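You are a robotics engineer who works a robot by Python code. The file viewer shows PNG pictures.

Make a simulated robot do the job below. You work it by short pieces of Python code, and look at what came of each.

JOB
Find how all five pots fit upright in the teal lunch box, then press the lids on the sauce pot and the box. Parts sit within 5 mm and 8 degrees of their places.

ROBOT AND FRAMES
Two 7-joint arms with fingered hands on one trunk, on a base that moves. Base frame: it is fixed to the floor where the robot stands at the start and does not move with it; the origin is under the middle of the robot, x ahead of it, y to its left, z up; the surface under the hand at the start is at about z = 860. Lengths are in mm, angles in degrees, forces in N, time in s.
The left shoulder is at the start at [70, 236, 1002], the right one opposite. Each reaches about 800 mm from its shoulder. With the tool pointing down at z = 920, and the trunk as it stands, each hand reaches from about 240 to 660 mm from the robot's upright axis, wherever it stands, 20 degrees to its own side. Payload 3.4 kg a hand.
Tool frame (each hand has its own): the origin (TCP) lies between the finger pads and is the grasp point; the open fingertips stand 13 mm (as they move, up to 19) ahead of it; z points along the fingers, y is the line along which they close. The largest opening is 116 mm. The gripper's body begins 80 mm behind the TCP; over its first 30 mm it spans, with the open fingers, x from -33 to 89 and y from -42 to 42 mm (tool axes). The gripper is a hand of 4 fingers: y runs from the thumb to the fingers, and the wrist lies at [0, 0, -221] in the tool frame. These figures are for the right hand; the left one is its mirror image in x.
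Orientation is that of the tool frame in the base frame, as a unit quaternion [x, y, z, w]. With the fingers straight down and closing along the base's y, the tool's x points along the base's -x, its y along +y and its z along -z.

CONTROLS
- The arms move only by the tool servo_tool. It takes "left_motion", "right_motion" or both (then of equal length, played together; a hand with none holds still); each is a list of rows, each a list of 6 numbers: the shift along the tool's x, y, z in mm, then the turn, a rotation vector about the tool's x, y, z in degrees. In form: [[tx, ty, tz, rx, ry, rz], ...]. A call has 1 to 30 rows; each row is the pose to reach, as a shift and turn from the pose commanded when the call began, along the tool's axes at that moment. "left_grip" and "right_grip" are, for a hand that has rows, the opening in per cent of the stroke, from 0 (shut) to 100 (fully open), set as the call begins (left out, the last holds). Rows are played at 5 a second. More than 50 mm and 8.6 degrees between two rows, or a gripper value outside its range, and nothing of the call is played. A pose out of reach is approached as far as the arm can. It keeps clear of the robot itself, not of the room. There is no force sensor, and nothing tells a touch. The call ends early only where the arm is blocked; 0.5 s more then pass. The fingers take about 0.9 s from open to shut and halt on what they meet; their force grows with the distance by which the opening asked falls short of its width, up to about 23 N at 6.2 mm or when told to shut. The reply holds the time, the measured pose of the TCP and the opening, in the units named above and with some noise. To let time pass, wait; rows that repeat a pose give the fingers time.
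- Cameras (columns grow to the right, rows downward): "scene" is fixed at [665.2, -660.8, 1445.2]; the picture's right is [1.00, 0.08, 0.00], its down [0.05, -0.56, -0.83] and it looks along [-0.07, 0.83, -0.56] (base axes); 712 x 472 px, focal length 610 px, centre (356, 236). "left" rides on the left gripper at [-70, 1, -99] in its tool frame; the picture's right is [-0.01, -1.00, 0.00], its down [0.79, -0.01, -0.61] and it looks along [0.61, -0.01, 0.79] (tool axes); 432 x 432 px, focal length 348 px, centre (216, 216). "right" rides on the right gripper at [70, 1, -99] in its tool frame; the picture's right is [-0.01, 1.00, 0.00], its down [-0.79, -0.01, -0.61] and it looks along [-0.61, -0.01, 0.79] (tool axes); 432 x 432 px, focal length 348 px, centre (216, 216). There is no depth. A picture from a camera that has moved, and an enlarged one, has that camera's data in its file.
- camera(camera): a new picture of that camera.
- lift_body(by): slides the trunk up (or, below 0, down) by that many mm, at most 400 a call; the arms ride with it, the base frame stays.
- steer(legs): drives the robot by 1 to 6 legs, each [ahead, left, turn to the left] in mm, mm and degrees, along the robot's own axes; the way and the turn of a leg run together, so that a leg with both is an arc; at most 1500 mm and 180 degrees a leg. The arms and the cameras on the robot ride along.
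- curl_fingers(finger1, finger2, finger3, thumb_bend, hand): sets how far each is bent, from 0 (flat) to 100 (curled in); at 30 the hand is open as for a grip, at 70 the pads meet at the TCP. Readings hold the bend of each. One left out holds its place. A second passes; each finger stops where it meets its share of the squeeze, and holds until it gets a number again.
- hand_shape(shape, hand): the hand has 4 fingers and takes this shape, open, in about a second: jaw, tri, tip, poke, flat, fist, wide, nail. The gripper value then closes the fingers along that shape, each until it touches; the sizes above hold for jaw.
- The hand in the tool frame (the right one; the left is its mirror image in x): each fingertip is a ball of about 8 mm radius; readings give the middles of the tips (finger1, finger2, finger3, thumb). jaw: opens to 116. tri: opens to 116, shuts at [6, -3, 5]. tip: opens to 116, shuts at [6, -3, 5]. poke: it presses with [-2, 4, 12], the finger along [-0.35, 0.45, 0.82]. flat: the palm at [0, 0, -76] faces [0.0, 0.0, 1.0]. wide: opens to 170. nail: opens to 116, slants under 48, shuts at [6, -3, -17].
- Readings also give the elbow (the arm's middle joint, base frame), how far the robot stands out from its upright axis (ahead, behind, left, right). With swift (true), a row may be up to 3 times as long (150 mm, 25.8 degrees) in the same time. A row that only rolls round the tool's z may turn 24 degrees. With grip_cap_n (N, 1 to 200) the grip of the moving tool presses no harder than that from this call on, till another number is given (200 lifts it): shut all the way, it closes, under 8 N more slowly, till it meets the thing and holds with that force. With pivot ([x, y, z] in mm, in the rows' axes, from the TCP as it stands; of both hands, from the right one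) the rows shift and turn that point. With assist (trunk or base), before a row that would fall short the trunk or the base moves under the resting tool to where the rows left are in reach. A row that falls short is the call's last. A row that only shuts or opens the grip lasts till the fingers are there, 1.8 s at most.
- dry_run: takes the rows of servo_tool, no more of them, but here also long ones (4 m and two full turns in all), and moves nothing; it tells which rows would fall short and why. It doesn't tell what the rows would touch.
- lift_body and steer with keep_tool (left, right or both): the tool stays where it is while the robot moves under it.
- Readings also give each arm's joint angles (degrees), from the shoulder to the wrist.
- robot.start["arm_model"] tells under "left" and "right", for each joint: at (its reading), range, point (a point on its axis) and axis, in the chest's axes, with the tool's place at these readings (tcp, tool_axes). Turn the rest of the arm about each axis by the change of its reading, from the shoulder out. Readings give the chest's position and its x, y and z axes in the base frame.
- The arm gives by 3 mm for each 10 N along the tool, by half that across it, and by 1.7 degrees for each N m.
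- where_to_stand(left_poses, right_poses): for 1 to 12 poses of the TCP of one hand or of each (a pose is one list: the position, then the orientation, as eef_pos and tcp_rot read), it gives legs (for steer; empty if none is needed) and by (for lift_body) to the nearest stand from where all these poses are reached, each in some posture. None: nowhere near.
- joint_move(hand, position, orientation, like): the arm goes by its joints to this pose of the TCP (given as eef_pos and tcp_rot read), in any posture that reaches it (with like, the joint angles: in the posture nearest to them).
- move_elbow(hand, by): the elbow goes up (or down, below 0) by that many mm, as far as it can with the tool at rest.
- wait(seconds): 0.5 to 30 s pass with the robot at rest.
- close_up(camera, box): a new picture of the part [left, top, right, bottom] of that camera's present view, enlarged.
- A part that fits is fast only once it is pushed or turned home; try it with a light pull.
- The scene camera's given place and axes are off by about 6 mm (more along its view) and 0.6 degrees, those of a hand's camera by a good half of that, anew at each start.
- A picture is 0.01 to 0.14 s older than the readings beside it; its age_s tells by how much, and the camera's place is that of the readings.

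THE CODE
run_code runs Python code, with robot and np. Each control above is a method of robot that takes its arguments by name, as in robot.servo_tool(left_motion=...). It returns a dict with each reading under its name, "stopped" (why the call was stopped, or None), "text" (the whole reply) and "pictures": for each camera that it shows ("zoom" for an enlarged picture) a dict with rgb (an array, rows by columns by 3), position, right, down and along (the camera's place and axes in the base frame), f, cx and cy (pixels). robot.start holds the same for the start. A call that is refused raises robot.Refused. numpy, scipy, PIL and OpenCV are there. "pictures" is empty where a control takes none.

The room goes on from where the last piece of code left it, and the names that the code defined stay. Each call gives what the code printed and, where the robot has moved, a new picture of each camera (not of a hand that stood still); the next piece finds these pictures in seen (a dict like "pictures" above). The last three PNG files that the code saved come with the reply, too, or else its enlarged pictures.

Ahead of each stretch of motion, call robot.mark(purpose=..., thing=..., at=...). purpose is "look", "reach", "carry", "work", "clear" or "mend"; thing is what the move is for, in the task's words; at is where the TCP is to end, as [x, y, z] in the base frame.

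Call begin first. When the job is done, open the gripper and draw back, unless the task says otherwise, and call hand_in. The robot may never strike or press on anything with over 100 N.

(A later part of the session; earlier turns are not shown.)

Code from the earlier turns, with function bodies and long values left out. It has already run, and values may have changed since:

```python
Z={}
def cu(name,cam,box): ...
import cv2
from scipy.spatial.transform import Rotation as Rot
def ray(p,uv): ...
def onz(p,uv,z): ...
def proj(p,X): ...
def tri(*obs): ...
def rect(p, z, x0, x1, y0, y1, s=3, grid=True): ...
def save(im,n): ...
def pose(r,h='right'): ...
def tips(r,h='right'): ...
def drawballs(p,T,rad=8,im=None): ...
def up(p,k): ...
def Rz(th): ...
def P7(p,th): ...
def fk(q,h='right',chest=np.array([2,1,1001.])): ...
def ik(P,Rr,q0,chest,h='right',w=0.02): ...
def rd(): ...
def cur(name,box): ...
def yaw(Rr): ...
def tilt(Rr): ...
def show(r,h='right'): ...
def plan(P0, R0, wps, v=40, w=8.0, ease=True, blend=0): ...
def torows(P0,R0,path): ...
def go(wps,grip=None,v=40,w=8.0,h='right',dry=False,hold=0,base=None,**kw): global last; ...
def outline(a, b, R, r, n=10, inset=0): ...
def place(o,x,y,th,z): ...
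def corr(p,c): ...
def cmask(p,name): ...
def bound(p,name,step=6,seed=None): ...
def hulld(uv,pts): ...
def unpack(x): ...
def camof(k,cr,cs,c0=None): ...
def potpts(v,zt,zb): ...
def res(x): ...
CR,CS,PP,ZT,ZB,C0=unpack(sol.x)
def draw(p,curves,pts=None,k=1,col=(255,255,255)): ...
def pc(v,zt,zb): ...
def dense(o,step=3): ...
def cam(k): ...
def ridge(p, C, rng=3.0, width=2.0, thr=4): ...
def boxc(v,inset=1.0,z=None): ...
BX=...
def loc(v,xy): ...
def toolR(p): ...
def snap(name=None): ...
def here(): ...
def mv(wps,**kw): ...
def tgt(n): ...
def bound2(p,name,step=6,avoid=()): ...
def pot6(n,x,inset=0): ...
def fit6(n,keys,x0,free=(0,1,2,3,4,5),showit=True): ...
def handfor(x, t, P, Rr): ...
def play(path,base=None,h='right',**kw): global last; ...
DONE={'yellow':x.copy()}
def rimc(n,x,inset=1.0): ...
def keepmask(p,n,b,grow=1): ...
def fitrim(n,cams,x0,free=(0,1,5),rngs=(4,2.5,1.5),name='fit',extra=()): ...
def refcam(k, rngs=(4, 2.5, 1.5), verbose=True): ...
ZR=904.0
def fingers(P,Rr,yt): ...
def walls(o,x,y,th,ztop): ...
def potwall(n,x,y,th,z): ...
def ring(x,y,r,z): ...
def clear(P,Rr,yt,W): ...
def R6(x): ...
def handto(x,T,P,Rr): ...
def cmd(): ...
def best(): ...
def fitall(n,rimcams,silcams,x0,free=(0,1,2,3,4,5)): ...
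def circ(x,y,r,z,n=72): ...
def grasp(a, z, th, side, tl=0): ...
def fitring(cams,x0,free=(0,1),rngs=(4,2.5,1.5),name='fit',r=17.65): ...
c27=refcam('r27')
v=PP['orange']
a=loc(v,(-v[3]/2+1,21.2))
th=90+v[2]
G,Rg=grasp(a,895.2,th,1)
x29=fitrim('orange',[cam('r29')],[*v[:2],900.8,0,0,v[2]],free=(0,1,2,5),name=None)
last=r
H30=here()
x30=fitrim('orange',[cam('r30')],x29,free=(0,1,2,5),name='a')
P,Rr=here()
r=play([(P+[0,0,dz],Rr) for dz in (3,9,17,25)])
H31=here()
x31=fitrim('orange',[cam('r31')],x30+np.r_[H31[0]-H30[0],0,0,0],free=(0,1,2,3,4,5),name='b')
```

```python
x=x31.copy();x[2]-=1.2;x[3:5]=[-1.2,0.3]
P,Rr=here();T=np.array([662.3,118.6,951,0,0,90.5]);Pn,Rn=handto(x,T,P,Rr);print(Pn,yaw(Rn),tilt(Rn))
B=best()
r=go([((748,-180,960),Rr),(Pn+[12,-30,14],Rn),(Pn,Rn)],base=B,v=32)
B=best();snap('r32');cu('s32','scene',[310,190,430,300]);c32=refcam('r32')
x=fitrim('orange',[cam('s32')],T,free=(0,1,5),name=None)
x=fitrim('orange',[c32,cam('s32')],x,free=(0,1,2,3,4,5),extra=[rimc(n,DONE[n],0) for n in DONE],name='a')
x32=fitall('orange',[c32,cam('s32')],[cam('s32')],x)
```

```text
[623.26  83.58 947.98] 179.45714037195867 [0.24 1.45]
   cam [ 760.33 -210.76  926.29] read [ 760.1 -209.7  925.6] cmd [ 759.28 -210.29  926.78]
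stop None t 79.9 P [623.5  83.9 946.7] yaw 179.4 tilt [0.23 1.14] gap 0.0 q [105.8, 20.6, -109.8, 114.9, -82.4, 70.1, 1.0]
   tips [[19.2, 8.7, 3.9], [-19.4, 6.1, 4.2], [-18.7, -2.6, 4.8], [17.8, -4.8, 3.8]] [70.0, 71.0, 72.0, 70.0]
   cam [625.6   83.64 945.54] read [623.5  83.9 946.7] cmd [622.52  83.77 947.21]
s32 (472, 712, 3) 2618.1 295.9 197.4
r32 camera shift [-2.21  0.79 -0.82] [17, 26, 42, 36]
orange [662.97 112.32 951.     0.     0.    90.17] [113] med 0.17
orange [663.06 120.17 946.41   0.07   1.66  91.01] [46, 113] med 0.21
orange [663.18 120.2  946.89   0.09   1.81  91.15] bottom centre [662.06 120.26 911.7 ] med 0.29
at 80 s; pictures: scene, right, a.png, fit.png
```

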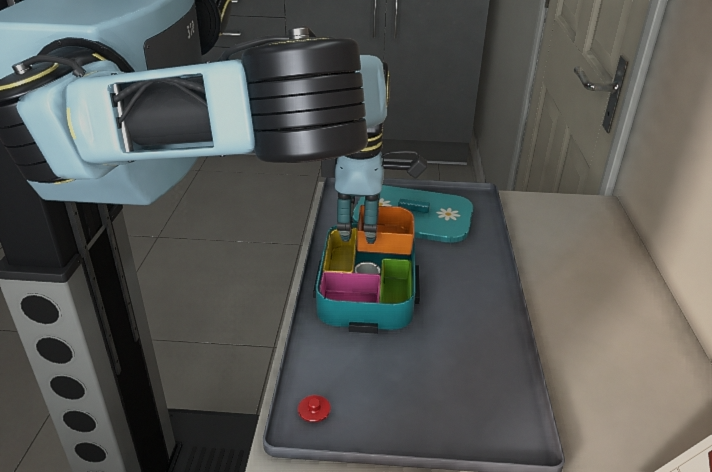

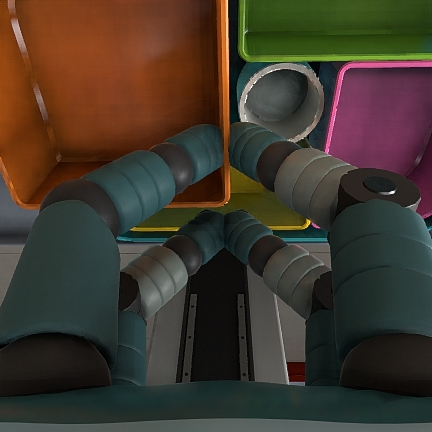

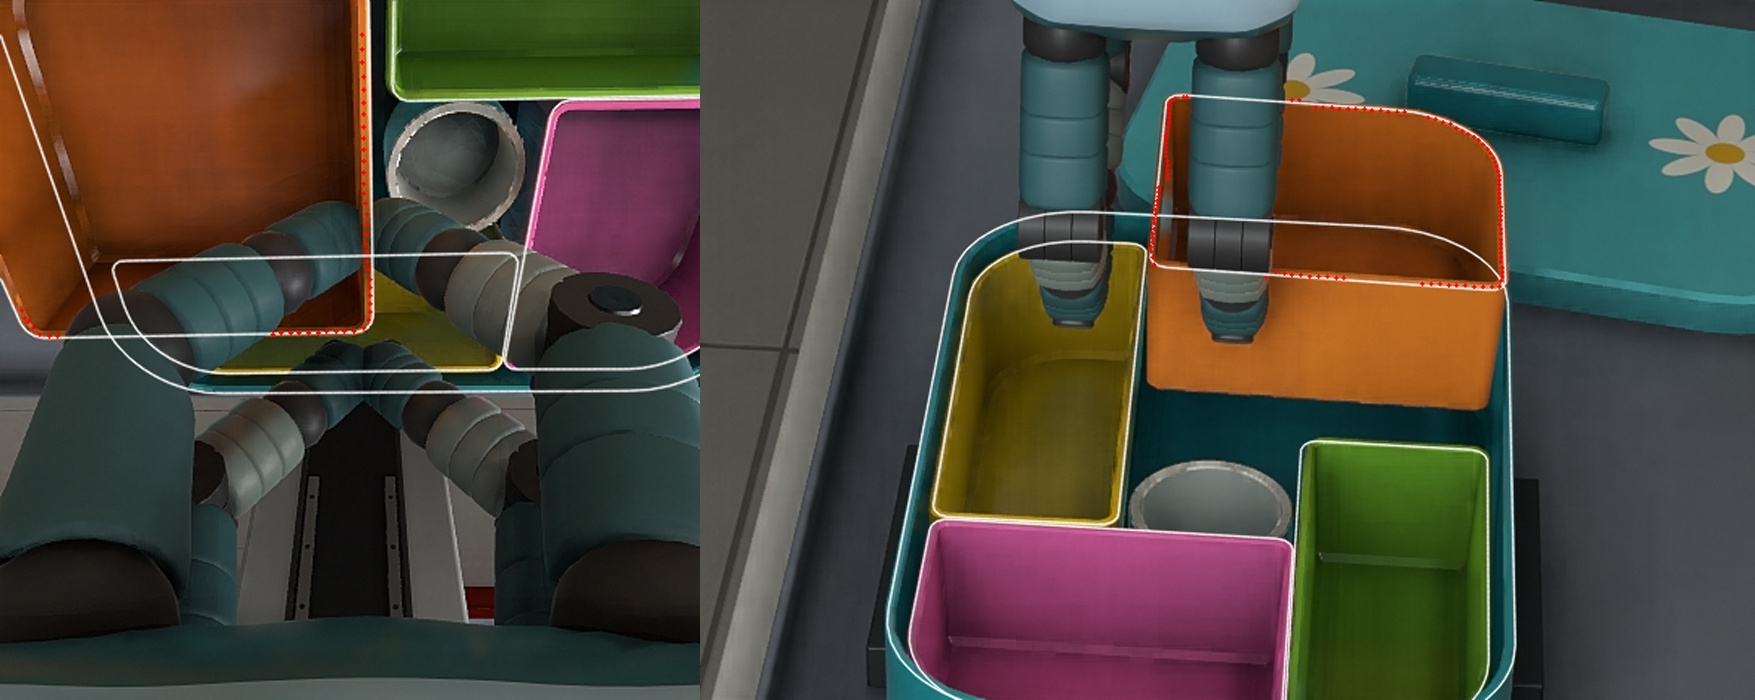

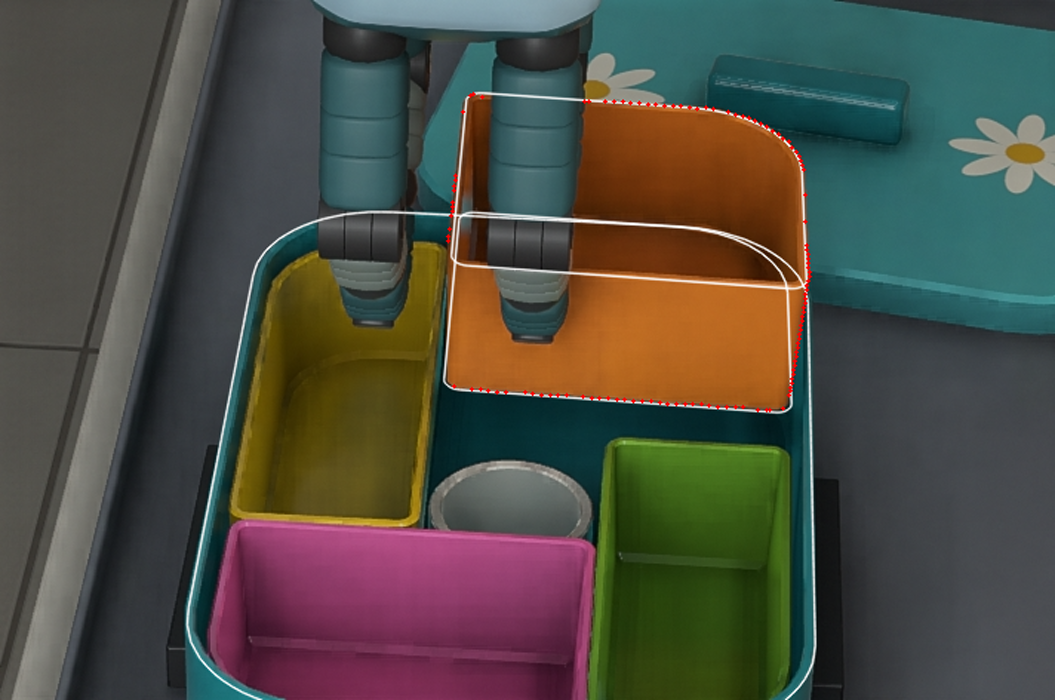

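```python
x=np.array([663.1,120.2,946.6,0.1,1.7,91.0]);T=np.array([662.5,118.7,946.6,0,0.6,90.5])
P,Rr=here();Pn,Rn=handto(x,T,P,Rr);print(Pn-P,tilt(Rn))
r=play([(Pn+[0,0,dz],Rn) for dz in (0,-2,-7,-14,-22,-30,-36,-39)])
B=best();snap('r33');cu('s33','scene',[310,205,430,315]);c33=refcam('r33')
x=fitrim('orange',[c33,cam('s33')],[662.5,118.7,907.5,0,0.6,90.5],free=(0,1,2,3,4,5),extra=[rimc(n,DONE[n],0) for n in DONE],name='a')
print(tips(last))
```

```text
[-0.89 -1.17 -0.65] [1.35 1.01]
stop None t 82.1 P [621.9  83.5 909.4] yaw 178.9 tilt [1.73 1.01] gap 0.0 q [102.6, 18.7, -114.5, 114.8, -89.2, 65.7, 4.7]
   tips [[19.1, 7.0, 3.7], [-19.4, 6.1, 4.2], [-18.7, -2.6, 4.8], [19.8, -6.0, 3.5]] [71.0, 71.0, 72.0, 70.0]
   by camera [623.34  83.55 909.82] yaw 179.06 [1.63 1.16]
   cam [623.34  83.55 909.82] read [621.9  83.5 909.4] cmd [621.7   82.55 907.82]
s33 (472, 712, 3) 2618.1 295.9 133.0
r33 camera shift [-2.14 -0.19 -2.3 ] [18, 37, 34, 20]
orange [662.63 119.39 910.18  -1.93   0.46  88.87] [44, 121] med 0.19
[[640.96  76.18 906.14]
 [602.52  77.87 904.51]
 [603.41  86.56 904.09]
 [641.91  89.16 906.6 ]]
at 82 s; pictures: scene, right, a.png
```

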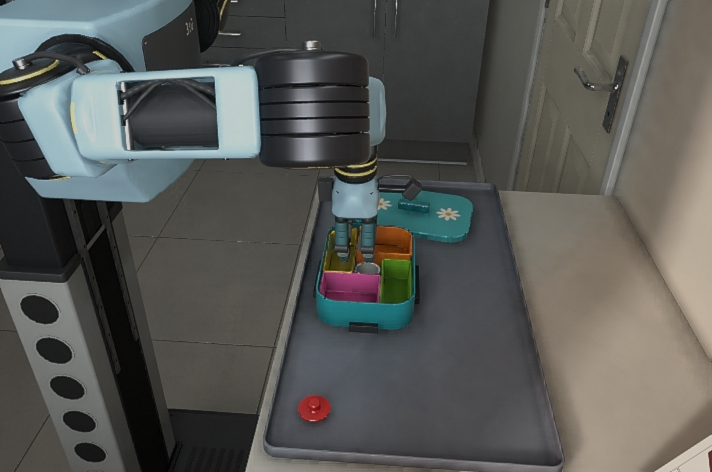

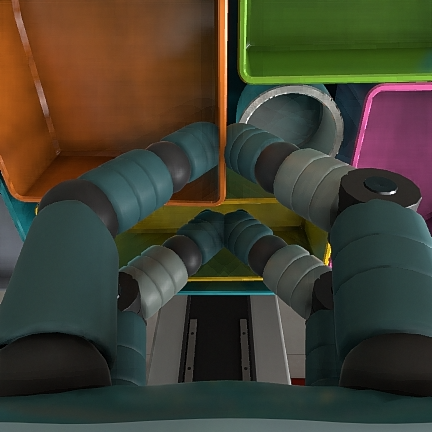

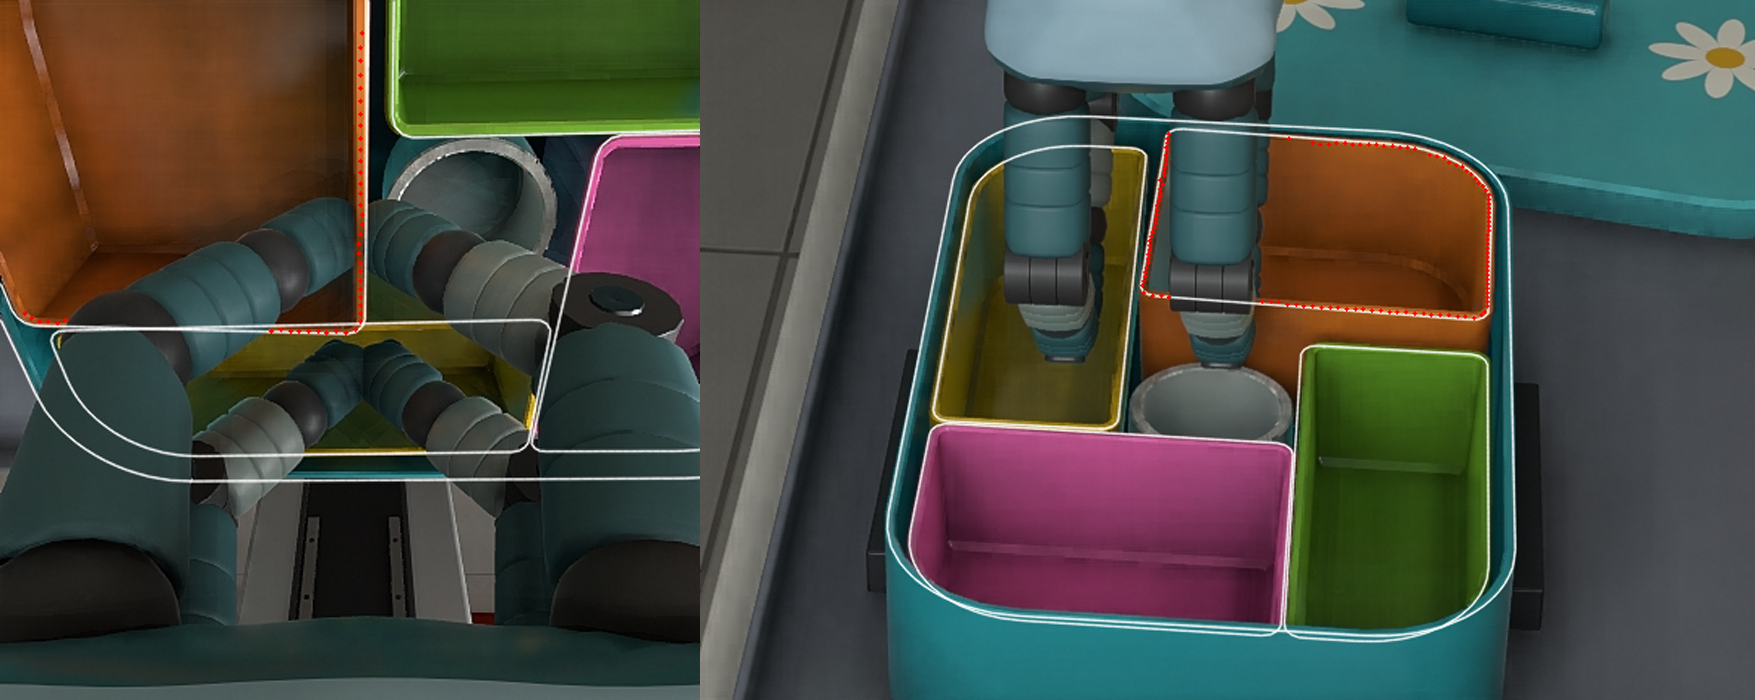

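```python
P,Rr=here()
robot.mark(purpose='clear',thing='orange pot',at=[622,70,955])
r=play([(P+[0,0,1.5],Rr),(P+[0,0,1.5],Rr),(P+[0,0,1.5],Rr),(P+[0,0,8],Rr),(P+[0,-3,26],Rr),(P+[0,-12,48],Rr)],right_grip=8)
snap('r34');cu('s34','scene',[310,205,430,315]);c34=refcam('r34')
x=fitrim('orange',[c34,cam('s34')],[662.5,118.7,904,0,0.,90.],free=(0,1,2,3,4,5),extra=[rimc(n,DONE[n],0) for n in DONE],name='a')
xs=fitring([c34,cam('s34')],[639,58,895,0,0],free=(0,1,2),r=17.8,name=None)
for n in DONE: fitrim(n,[c34,cam('s34')],DONE[n],name=None)
```

```text
stop None t 83.9 P [622.6  71.2 954.5] yaw 179.0 tilt [1.5  1.25] gap 8.2 q [107.1, 23.7, -110.4, 118.3, -83.8, 69.8, 1.9]
   tips [[18.9, 12.2, 4.1], [-19.3, 11.9, 5.0], [-18.7, -11.6, 5.0], [18.8, -12.5, 4.6]] [67.0, 67.0, 67.0, 67.0]
   by camera [625.34  69.69 953.63] yaw 178.98 [1.46 1.3 ]
s34 (472, 712, 3) 2618.1 295.9 133.0
r34 camera shift [-2.5   0.82 -1.45] [31, 58, 50, 59]
orange [662.26 120.06 903.87   0.22  -0.17  89.6 ] [64, 133] med 0.07
sauce [639.6   55.75 895.5    0.     0.  ] [48, 45]
yellow [596.65  97.05 904.     0.     0.   180.52] [59, 123] med 0.22
green [681.86  23.62 904.     0.     0.    -0.35] [50, 103] med 0.23
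pink [618.15   3.34 904.     0.     0.   -89.94] [59, 92] med 0.27
at 84 s; pictures: scene, right, a.png
```

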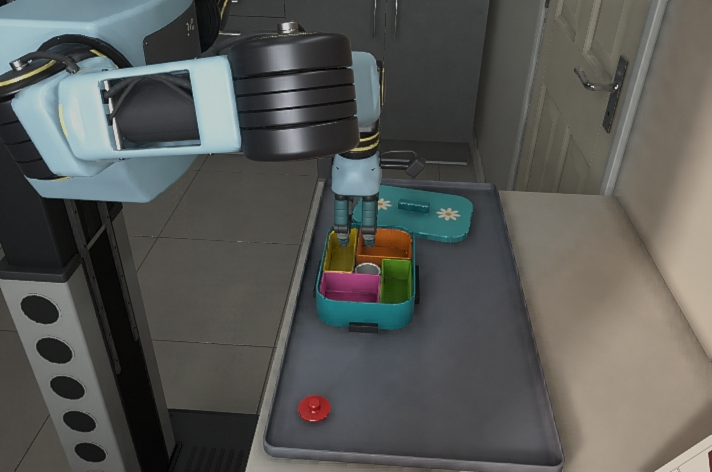

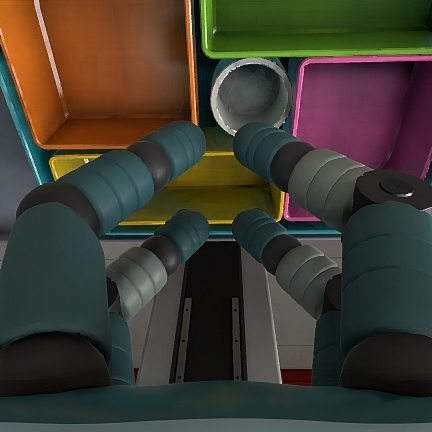

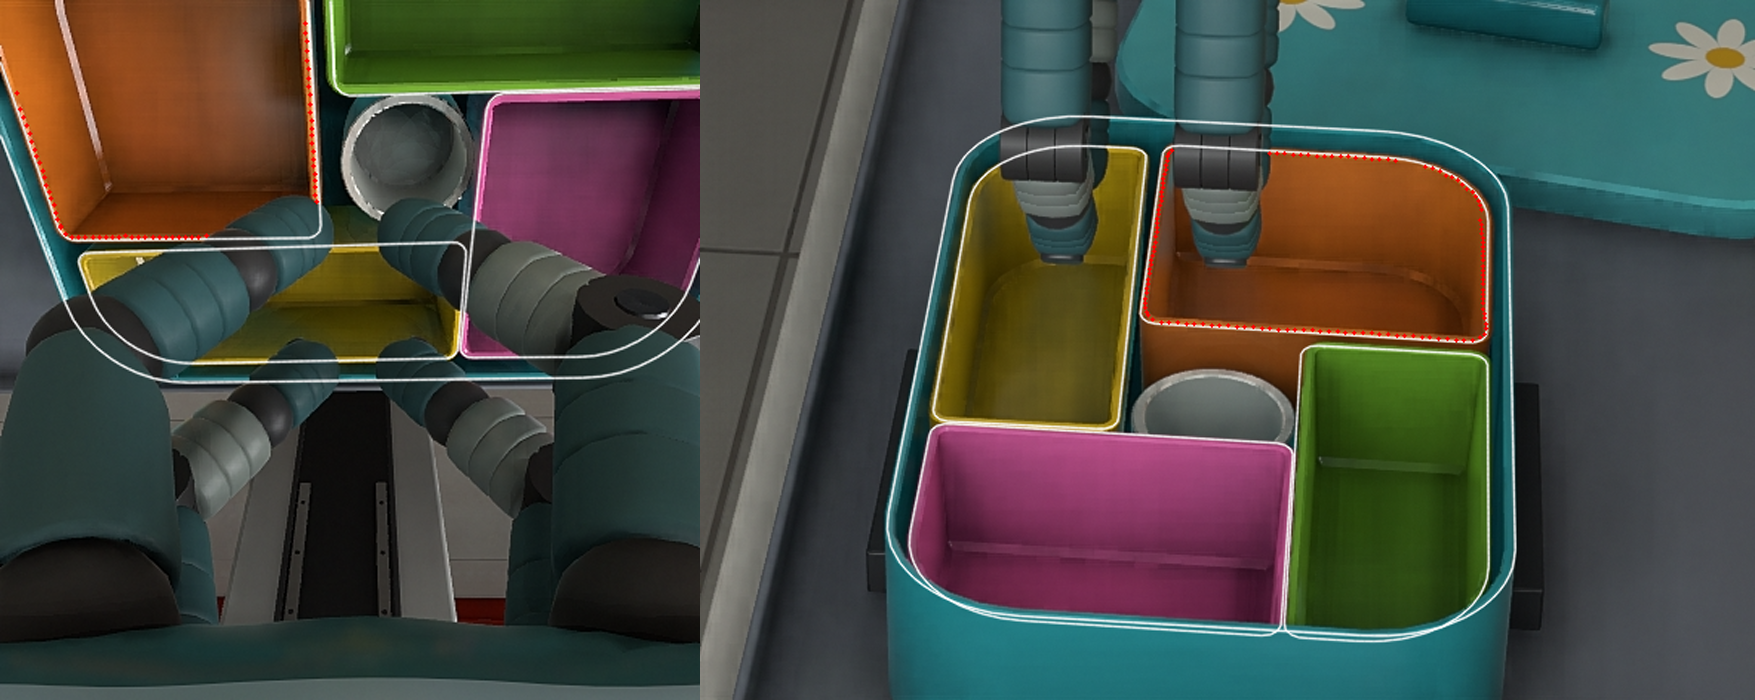

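```python
DONE['orange']=np.array([662.3,120.0,ZR,0,0,89.6]);DONE['yellow']=np.array([596.7,97.2,ZR,0,0,180.6]);DONE['green']=np.array([681.9,23.4,ZR,0,0,-0.2]);DONE['pink']=np.array([618.1,3.4,ZR,0,0,-89.9])
p=cur('r34z',[190,35,320,165]);q=cam('r34z');q['position']=c34['position']
save(np.hstack([up(q,1.8)['rgb'],rect(q,895.3,610,675,25,90,s=432*1.8/65)[:778,:778] if False else cv2.resize(rect(q,895.3,610,675,25,90,s=12),(778,778))]),'a')
SAU=np.array([639.5,56.0,895.3])
WB={'box':boxc(BX),**{n:potwall(n,*DONE[n][:2],DONE[n][5],ZR) for n in DONE}}
Wall=np.vstack(list(WB.values()))
def fingers2(P,Rr,yt):
    out=[]
    for (C,rad),(sx,sy),y in zip(fingers(P,Rr,yt),[(1,1),(-1,1),(-1,-1),(1,-1)],np.ones(4)*yt):
        N=P+Rr.apply([[19*sx+dx,sy*(y+dy),4.5+dz] for dx in (-4,0,4) for dy,dz in ((0,9.3),(3,6.5))])
        out.append((np.vstack([C,N]),np.r_[rad,np.ones(6)]))
    return out
def cl(P,Rr,yt):
    o=[]
    for C,rad in fingers2(P,Rr,yt):
        d=C[:,None,:]-Wall[None];d[...,2]=np.maximum(d[...,2],0);o.append((np.linalg.norm(d,axis=2).min(1)-rad-1).min())
    return np.array(o)
res_=[]
for side in (1,-1):
  for tl in (0,8,14):
    for th in range(80,290,5):
        P,Rr=grasp(SAU[:2]+[0,0.7],908+4*np.sin(np.radians(tl)),th,side,tl)
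        act=[0,3] if side==1 else [1,2];yt=np.full(4,5.);yt[act]=13.5
        res_.append((min(cl(P,Rr,yt).min(),cl(P,Rr,16.5).min()+0.7),side,tl,th,cl(P,Rr,yt),cl(P,Rr,16.5)))
for tl in (0,8,14):
    for x_ in sorted([x_ for x_ in res_ if x_[2]==tl],key=lambda x_:-x_[0])[:6]: print(round(x_[0],1),*x_[1:])
```

```text
-0.7 1 0 245 [0.81 7.37 3.3  1.24] [-1.42  9.84 -1.18 -0.97]
-1.2 1 0 250 [0.41 8.22 4.9  0.81] [-1.88  6.71  1.17 -1.45]
-1.5 1 0 255 [0.1  8.79 6.26 0.49] [-2.23  3.67  3.39 -1.82]
-1.5 -1 0 255 [1.38 0.1  0.49 3.75] [-1.23 -2.23 -1.82  2.52]
-1.7 -1 0 155 [ 2.28 -0.14  4.15  6.27] [-2.05 -2.39  1.98  9.68]
-1.8 1 0 80 [ 0.26  4.    2.42 -0.11] [-2.11 -0.39  0.65 -2.49]
0.1 1 8 240 [1.5  8.42 4.15 2.13] [-0.56 13.43 -0.46 -0.1 ]
0.1 1 8 235 [2.05 7.28 2.32 2.74] [ 0.11 12.93 -0.58  0.59]
-0.1 1 8 230 [2.7  5.98 0.99 3.43] [ 0.84 12.17 -0.84  1.38]
-0.3 -1 8 225 [-0.31  2.41  3.89  0.7 ] [-0.79  0.69  2.16  6.84]
-0.4 1 8 245 [1.04 9.37 5.94 1.62] [-1.12 12.74  1.85 -0.68]
-0.5 -1 8 245 [1.74 1.2  1.45 5.25] [-1.15 -1.12 -0.68  9.05]
1.8 -1 14 130 [2.2  3.07 3.19 4.45] [ 5.29  1.26  1.13 11.25]
1.8 -1 14 230 [2.52 3.13 3.22 4.23] [ 2.83  1.06  1.44 10.17]
1.7 1 14 130 [3.32 3.89 2.34 2.85] [ 1.38 10.77  4.62  1.05]
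1.7 1 14 230 [2.8  8.58 3.32 3.63] [ 0.99 14.    2.28  1.57]
1.6 1 14 135 [2.54 5.44 2.3  3.52] [ 0.89 11.8   3.38  1.85]
1.6 -1 14 225 [2.89 2.51 3.9  3.07] [3.86 0.86 2.27 9.44]
at 84 s; pictures: a.png
```

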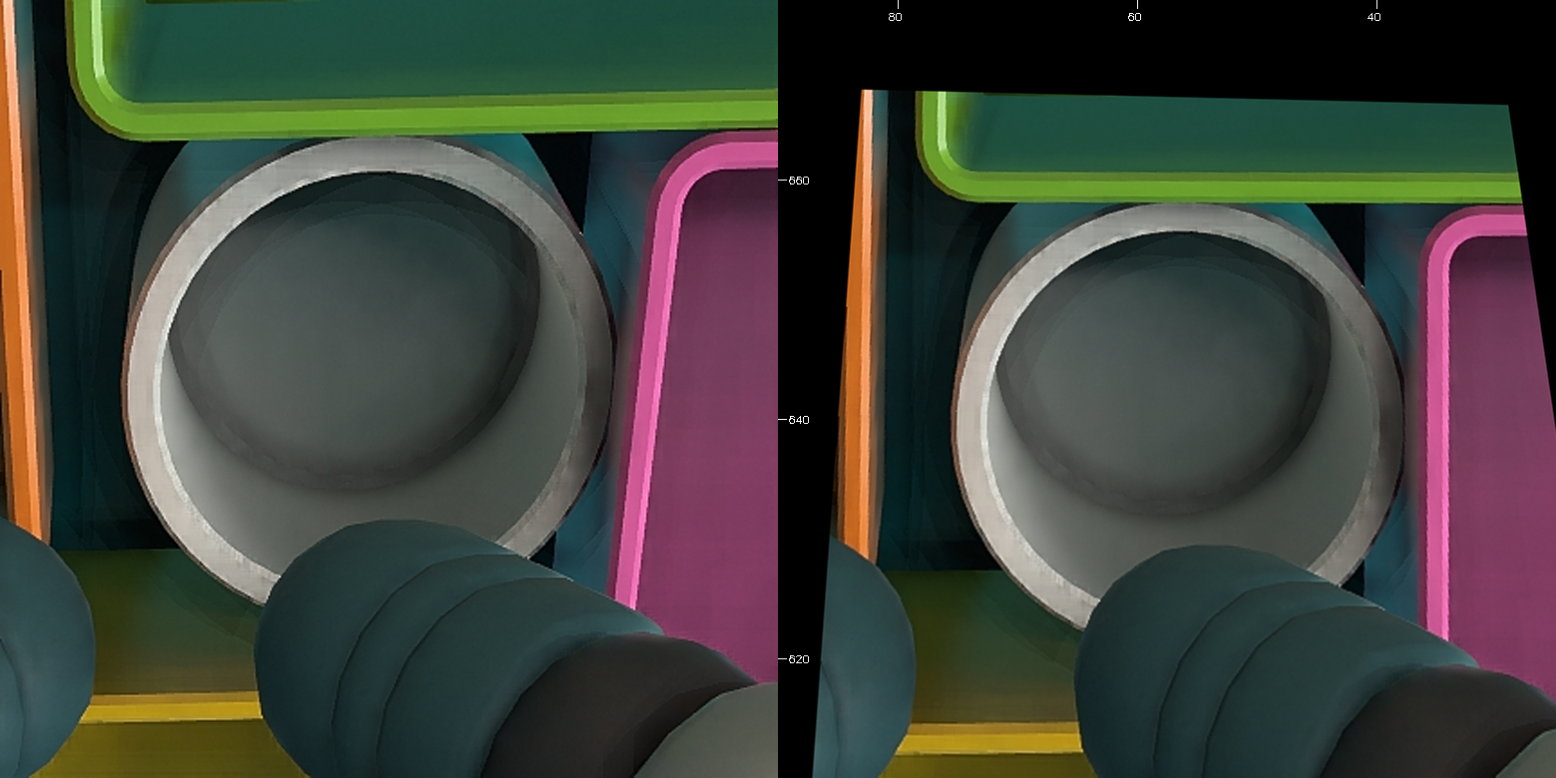

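```python
def crop(p,box,k):
    q=dict(p);q['rgb']=p['rgb'][box[1]:box[3],box[0]:box[2]];q['cx']=p['cx']-box[0];q['cy']=p['cy']-box[1];return up(q,k)
p=crop(cam('s7'),(290,60,500,170),5);a=p['rgb']
P7_=np.array([627.5,94.1,965.8]);T_=P7_+Rz(272.8).apply([[-19,14.5,4.6],[-19,-14.5,4.6]])
save(np.vstack([a,drawballs(p,T_)]),'a')
p=crop(cam('s5'),(290,190,460,280),6)
T_=np.array([617.7,97.8,950])+Rz(270.5).apply([[-19,5.8,4.4],[-19,-6.4,4.1]])
save(np.vstack([p['rgb'],drawballs(p,T_)]),'b')
```

```text
at 84 s; pictures: a.png, b.png
```

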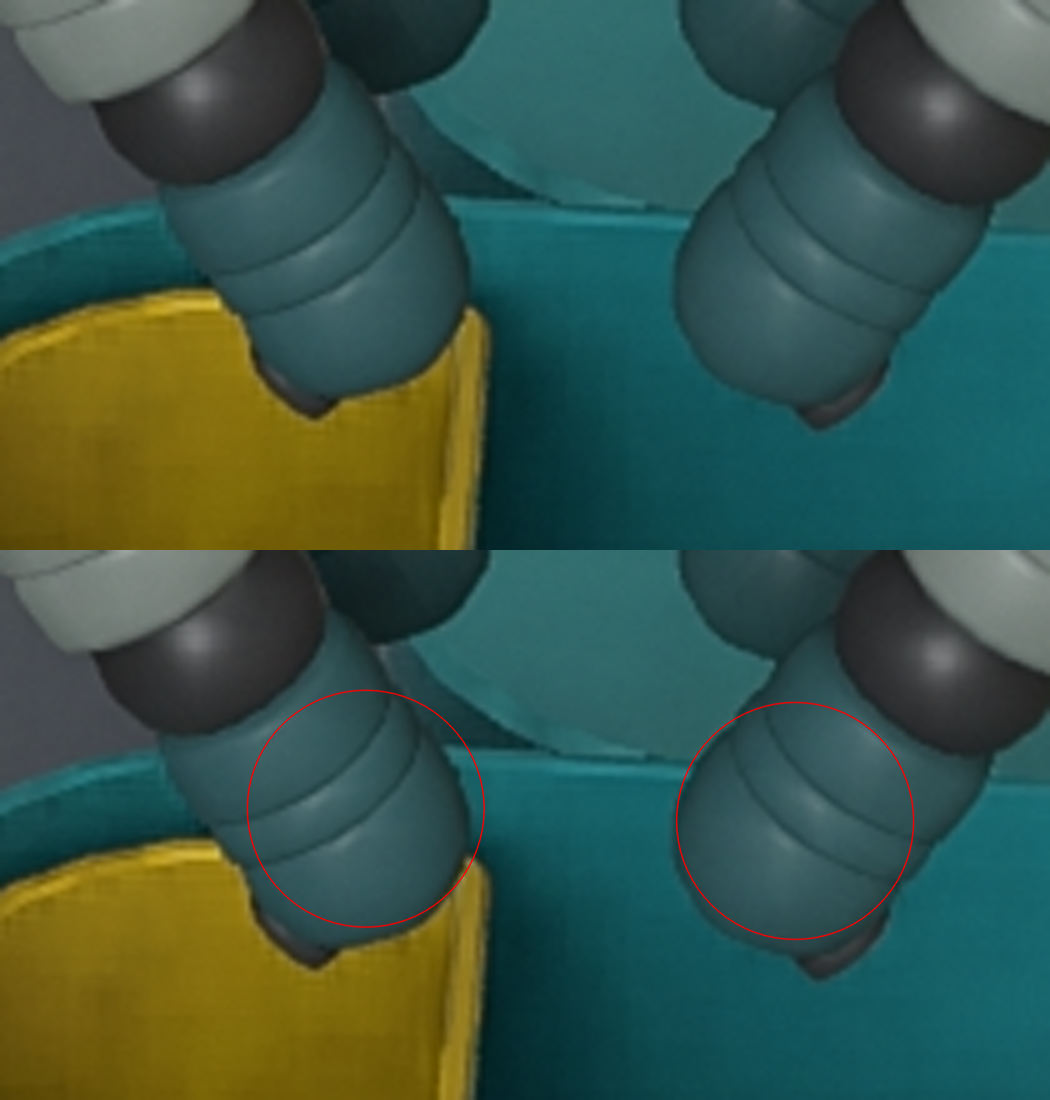

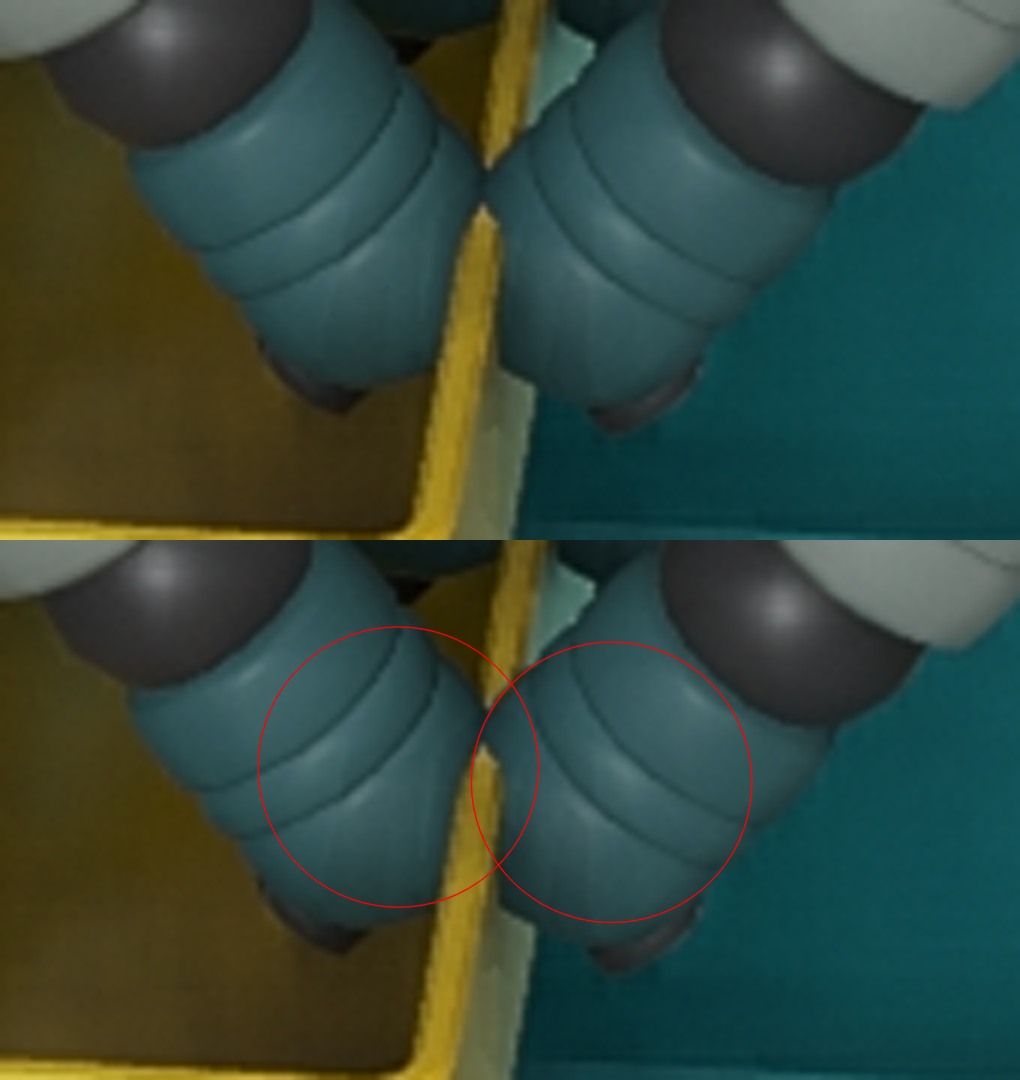

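```python
RL=np.array([591.75,-183.1]);G,Rg=grasp(RL,877.7,230,1,14);print(G,tilt(Rg))
B=best()
wp=[((610,-60,950),Rz(205)*Rot.from_euler('y',-7,degrees=True)),(G+[1,12,42],Rg),(G+[0,0,26],Rg)]
go(wp,base=B,dry=True)
robot.mark(purpose='reach',thing='lid of the sauce pot',at=G.round(1).tolist())
r=go(wp,base=B,grip=17,v=38)
B=best();snap('r35');cur('r35z',[140,20,300,180]);cu('s35','scene',[270,350,370,440])
def lidpts(x):
    Rr=Rot.from_rotvec([x[3],x[4],0],degrees=True)
    return [Rr.apply(circ(0,0,r_,z_))+x[:3] for r_,z_ in ((19.15,-0.4),(19.15,-2.6),(7,9),(6.1,9.6))]
save(np.hstack([cv2.resize(draw(cam(k),lidpts(np.r_[RL,868.5,0,0]),k=1.5),(w,700)) for k,w in (('r35z',700),('s35',1056))]),'a')
```

```text
[ 580.6  -196.39  886.66] [ -8.91 -10.62]
   cam [625.34  69.69 953.63] read [622.6  71.2 954.5] cmd [621.96  70.64 955.42]
9 every row is in reach
right fingertips at the last pose, as now bent (base frame): [[600.0, -191.0, 905.0], [576.0, -219.0, 914.0], [558.0, -204.0, 914.0], [580.0, -175.0, 904.0]]
stop None t 87.0 P [ 578.5 -194.   913.2] yaw 230.0 tilt [ -9.1  -10.64] gap 17.8 q [107.6, 71.6, -124.4, 132.2, -95.4, 87.1, -80.3]
   tips [[19.0, 17.8, 4.9], [-18.5, 17.0, 5.1], [-19.0, -16.8, 5.4], [18.9, -17.5, 4.7]] [63.0, 63.0, 63.0, 64.0]
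   cam [ 580.87 -193.97  912.23] read [ 578.5 -194.   913.2] cmd [ 579.38 -196.82  913.9 ]
s35 (472, 712, 3) 3199.9 544.8 -597.9
at 87 s; pictures: scene, right, a.png
```

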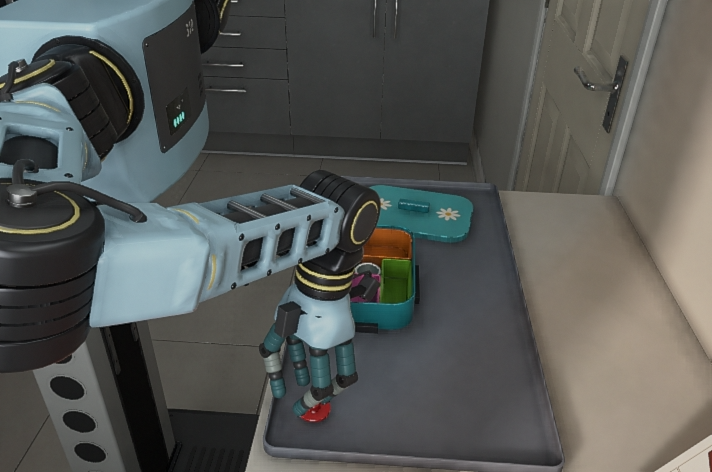

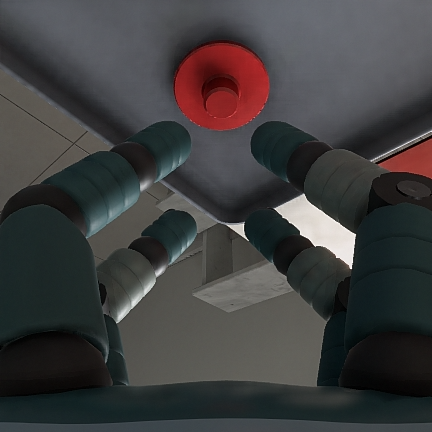

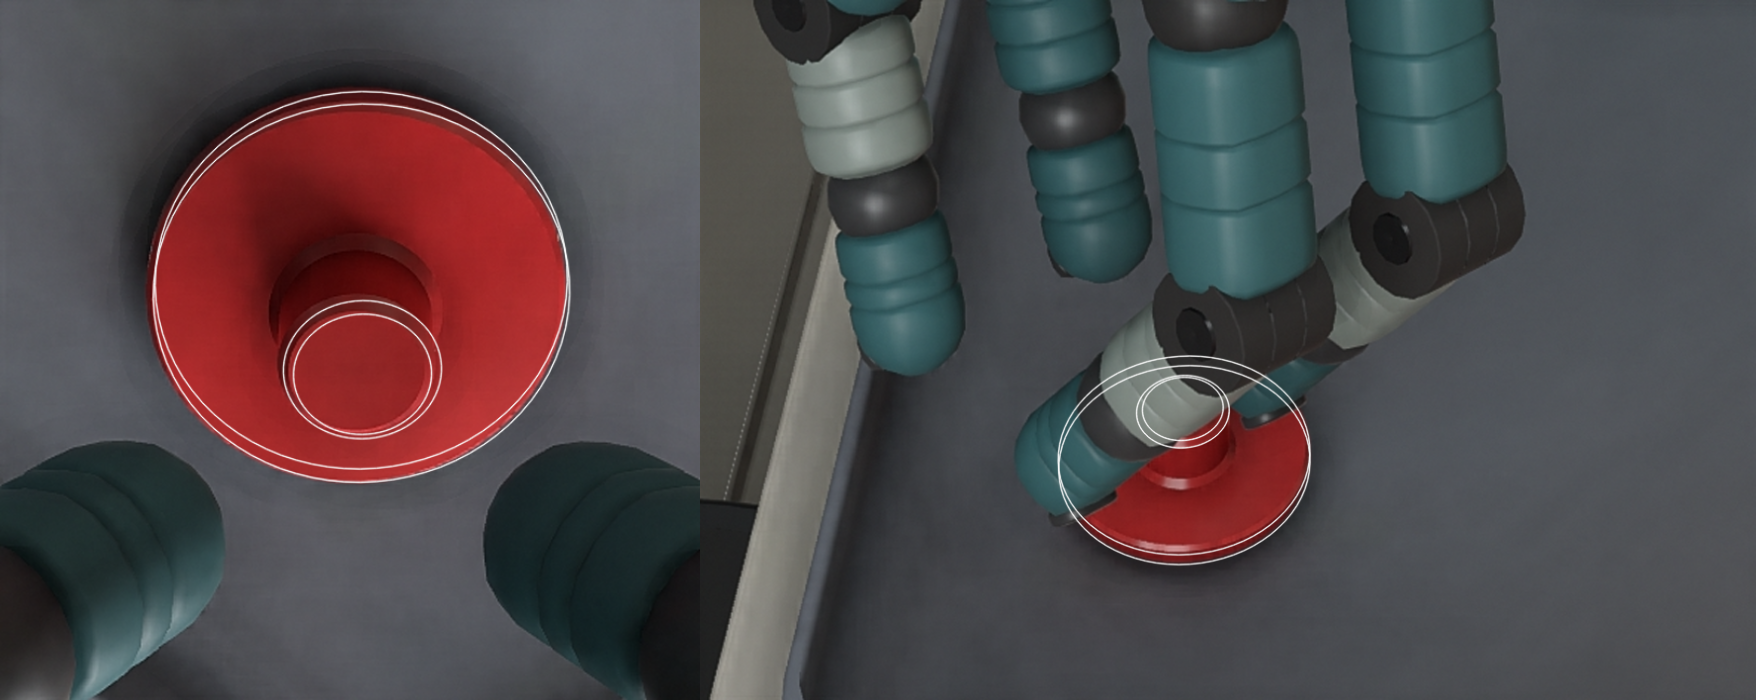

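```python
P,Rr=here();D=np.array([-0.4,-2.0,0])
r=play([(P+D+[0,0,dz],Rr) for dz in (-5,-14,-21,-25.5)])
cur('r36z',[140,60,300,220]);cu('s36','scene',[270,360,370,450])
save(np.hstack([cv2.resize(draw(cam(k),lidpts(np.r_[RL,868.5,0,0]),k=1.5),(w,700)) for k,w in (('r36z',700),('s36',1056))]),'a')
```

```text
stop None t 88.1 P [ 578.9 -196.2  890.8] yaw 230.0 tilt [ -9.1  -10.64] gap 18.0 q [103.2, 71.1, -124.0, 130.7, -98.6, 84.8, -80.4]
   tips [[19.0, 17.8, 4.9], [-18.5, 17.0, 5.1], [-19.0, -16.8, 5.4], [19.4, -16.6, 5.5]] [63.0, 63.0, 63.0, 64.0]
   by camera [ 580.93 -195.92  889.1 ] yaw 229.93 [ -9.11 -10.49]
s36 (472, 712, 3) 3199.9 544.8 -650.3
at 88 s; pictures: scene, right, a.png
```

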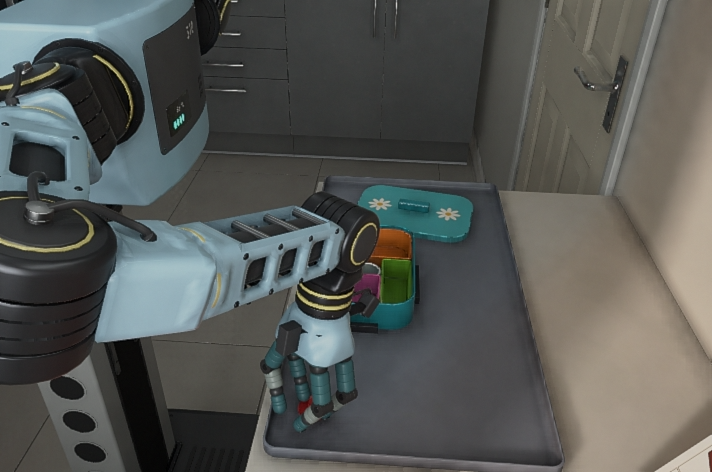

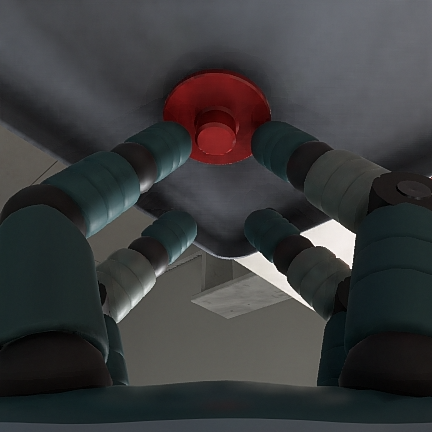

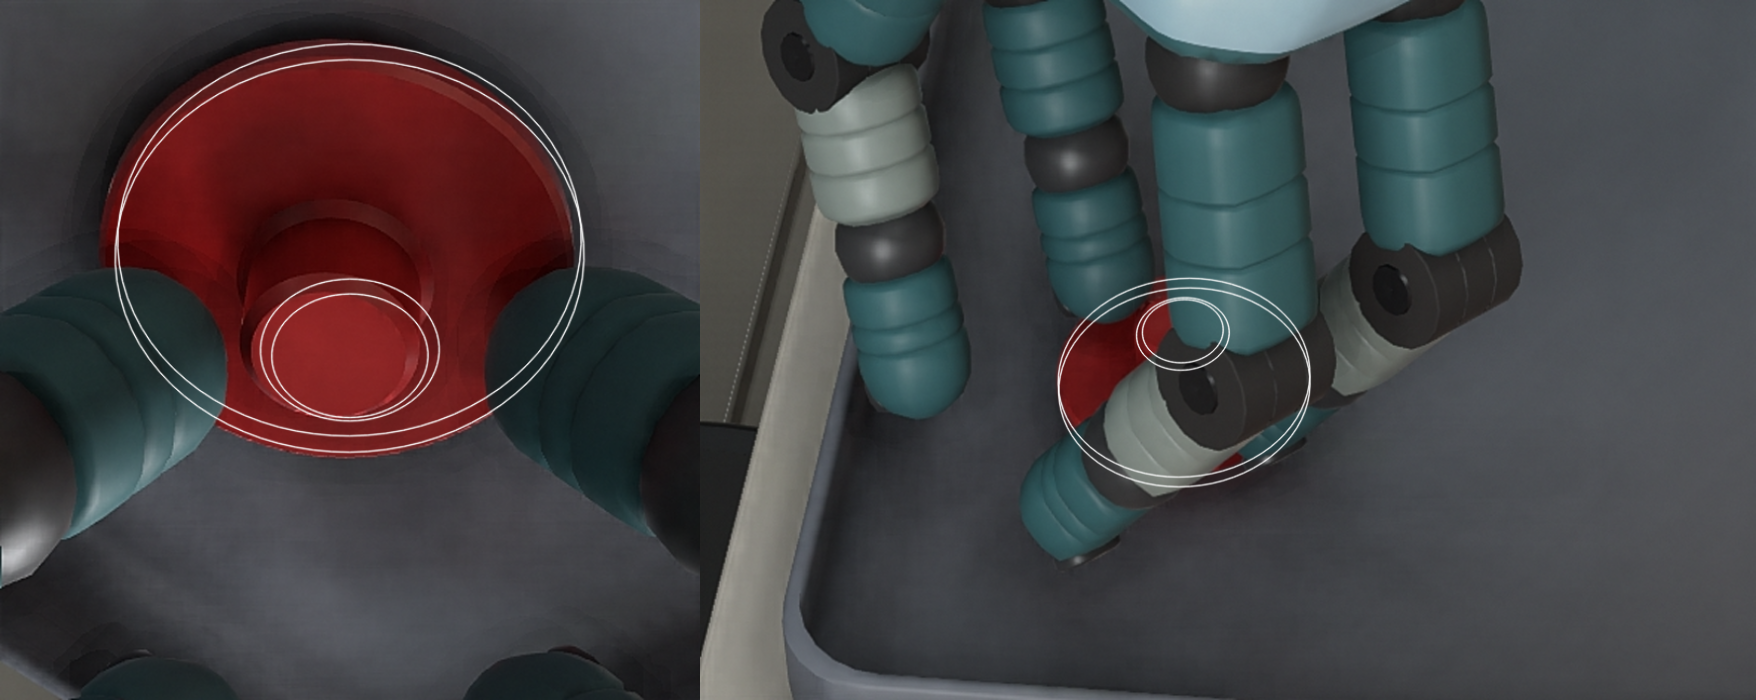

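```python
P,Rr=here();D=Rr.apply([0,-1.6,0])
r=play([(P+[0,0,2.4],Rr),(P+D+[0,0,2.2],Rr)])
r=robot.servo_tool(right_motion=[[0,0,0,0,0,0]],right_grip=0,grip_cap_n=10);last=r;show(r)
cur('r37z',[140,60,300,220])
robot.mark(purpose='carry',thing='lid of the sauce pot',at=[629,43,918])
P,Rr=here()
r=play([(P+[0,0,dz],Rr) for dz in (3,8,15)])
cur('r38z',[140,60,300,220]);cu('s38','scene',[270,360,370,450])
save(np.hstack([up(Z[k],1.6)['rgb'] for k in ('r37z','r38z')]),'a');save(Z['s38']['rgb'],'b')
```

```text
stop None t 88.9 P [ 577.8 -197.9  892. ] yaw 230.0 tilt [ -9.1  -10.64] gap 18.5 q [103.3, 71.5, -124.0, 131.1, -98.7, 85.1, -80.4]
   tips [[19.0, 17.8, 4.9], [-18.5, 17.0, 5.1], [-19.0, -16.8, 5.4], [18.2, -17.5, 4.8]] [63.0, 63.0, 63.0, 63.0]
   by camera [ 579.68 -197.81  889.73] yaw 229.95 [ -9.16 -10.47]
stop None t 90.2 P [ 577.7 -197.4  891.1] yaw 230.0 tilt [ -9.1  -10.64] gap 4.4 q [103.3, 71.5, -123.9, 131.2, -98.6, 85.1, -80.3]
   tips [[18.8, 12.3, 5.8], [-19.4, 5.2, 3.6], [-19.7, -6.7, 4.7], [19.1, -11.2, 4.2]] [68.0, 71.0, 71.0, 67.0]
stop None t 91.4 P [ 579.  -196.6  904.7] yaw 230.0 tilt [ -9.1  -10.64] gap 0.1 q [104.7, 72.3, -122.6, 132.0, -96.9, 87.1, -80.6]
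   tips [[19.1, 6.0, 4.4], [-19.5, 6.7, 4.9], [-18.7, -7.0, 4.4], [19.0, -8.0, 5.0]] [71.0, 70.0, 70.0, 70.0]
   by camera [ 579.98 -196.72  903.37] yaw 229.95 [ -9.02 -10.62]
s38 (472, 712, 3) 3199.9 544.8 -650.3
at 91 s; pictures: scene, right, a.png, b.png
```

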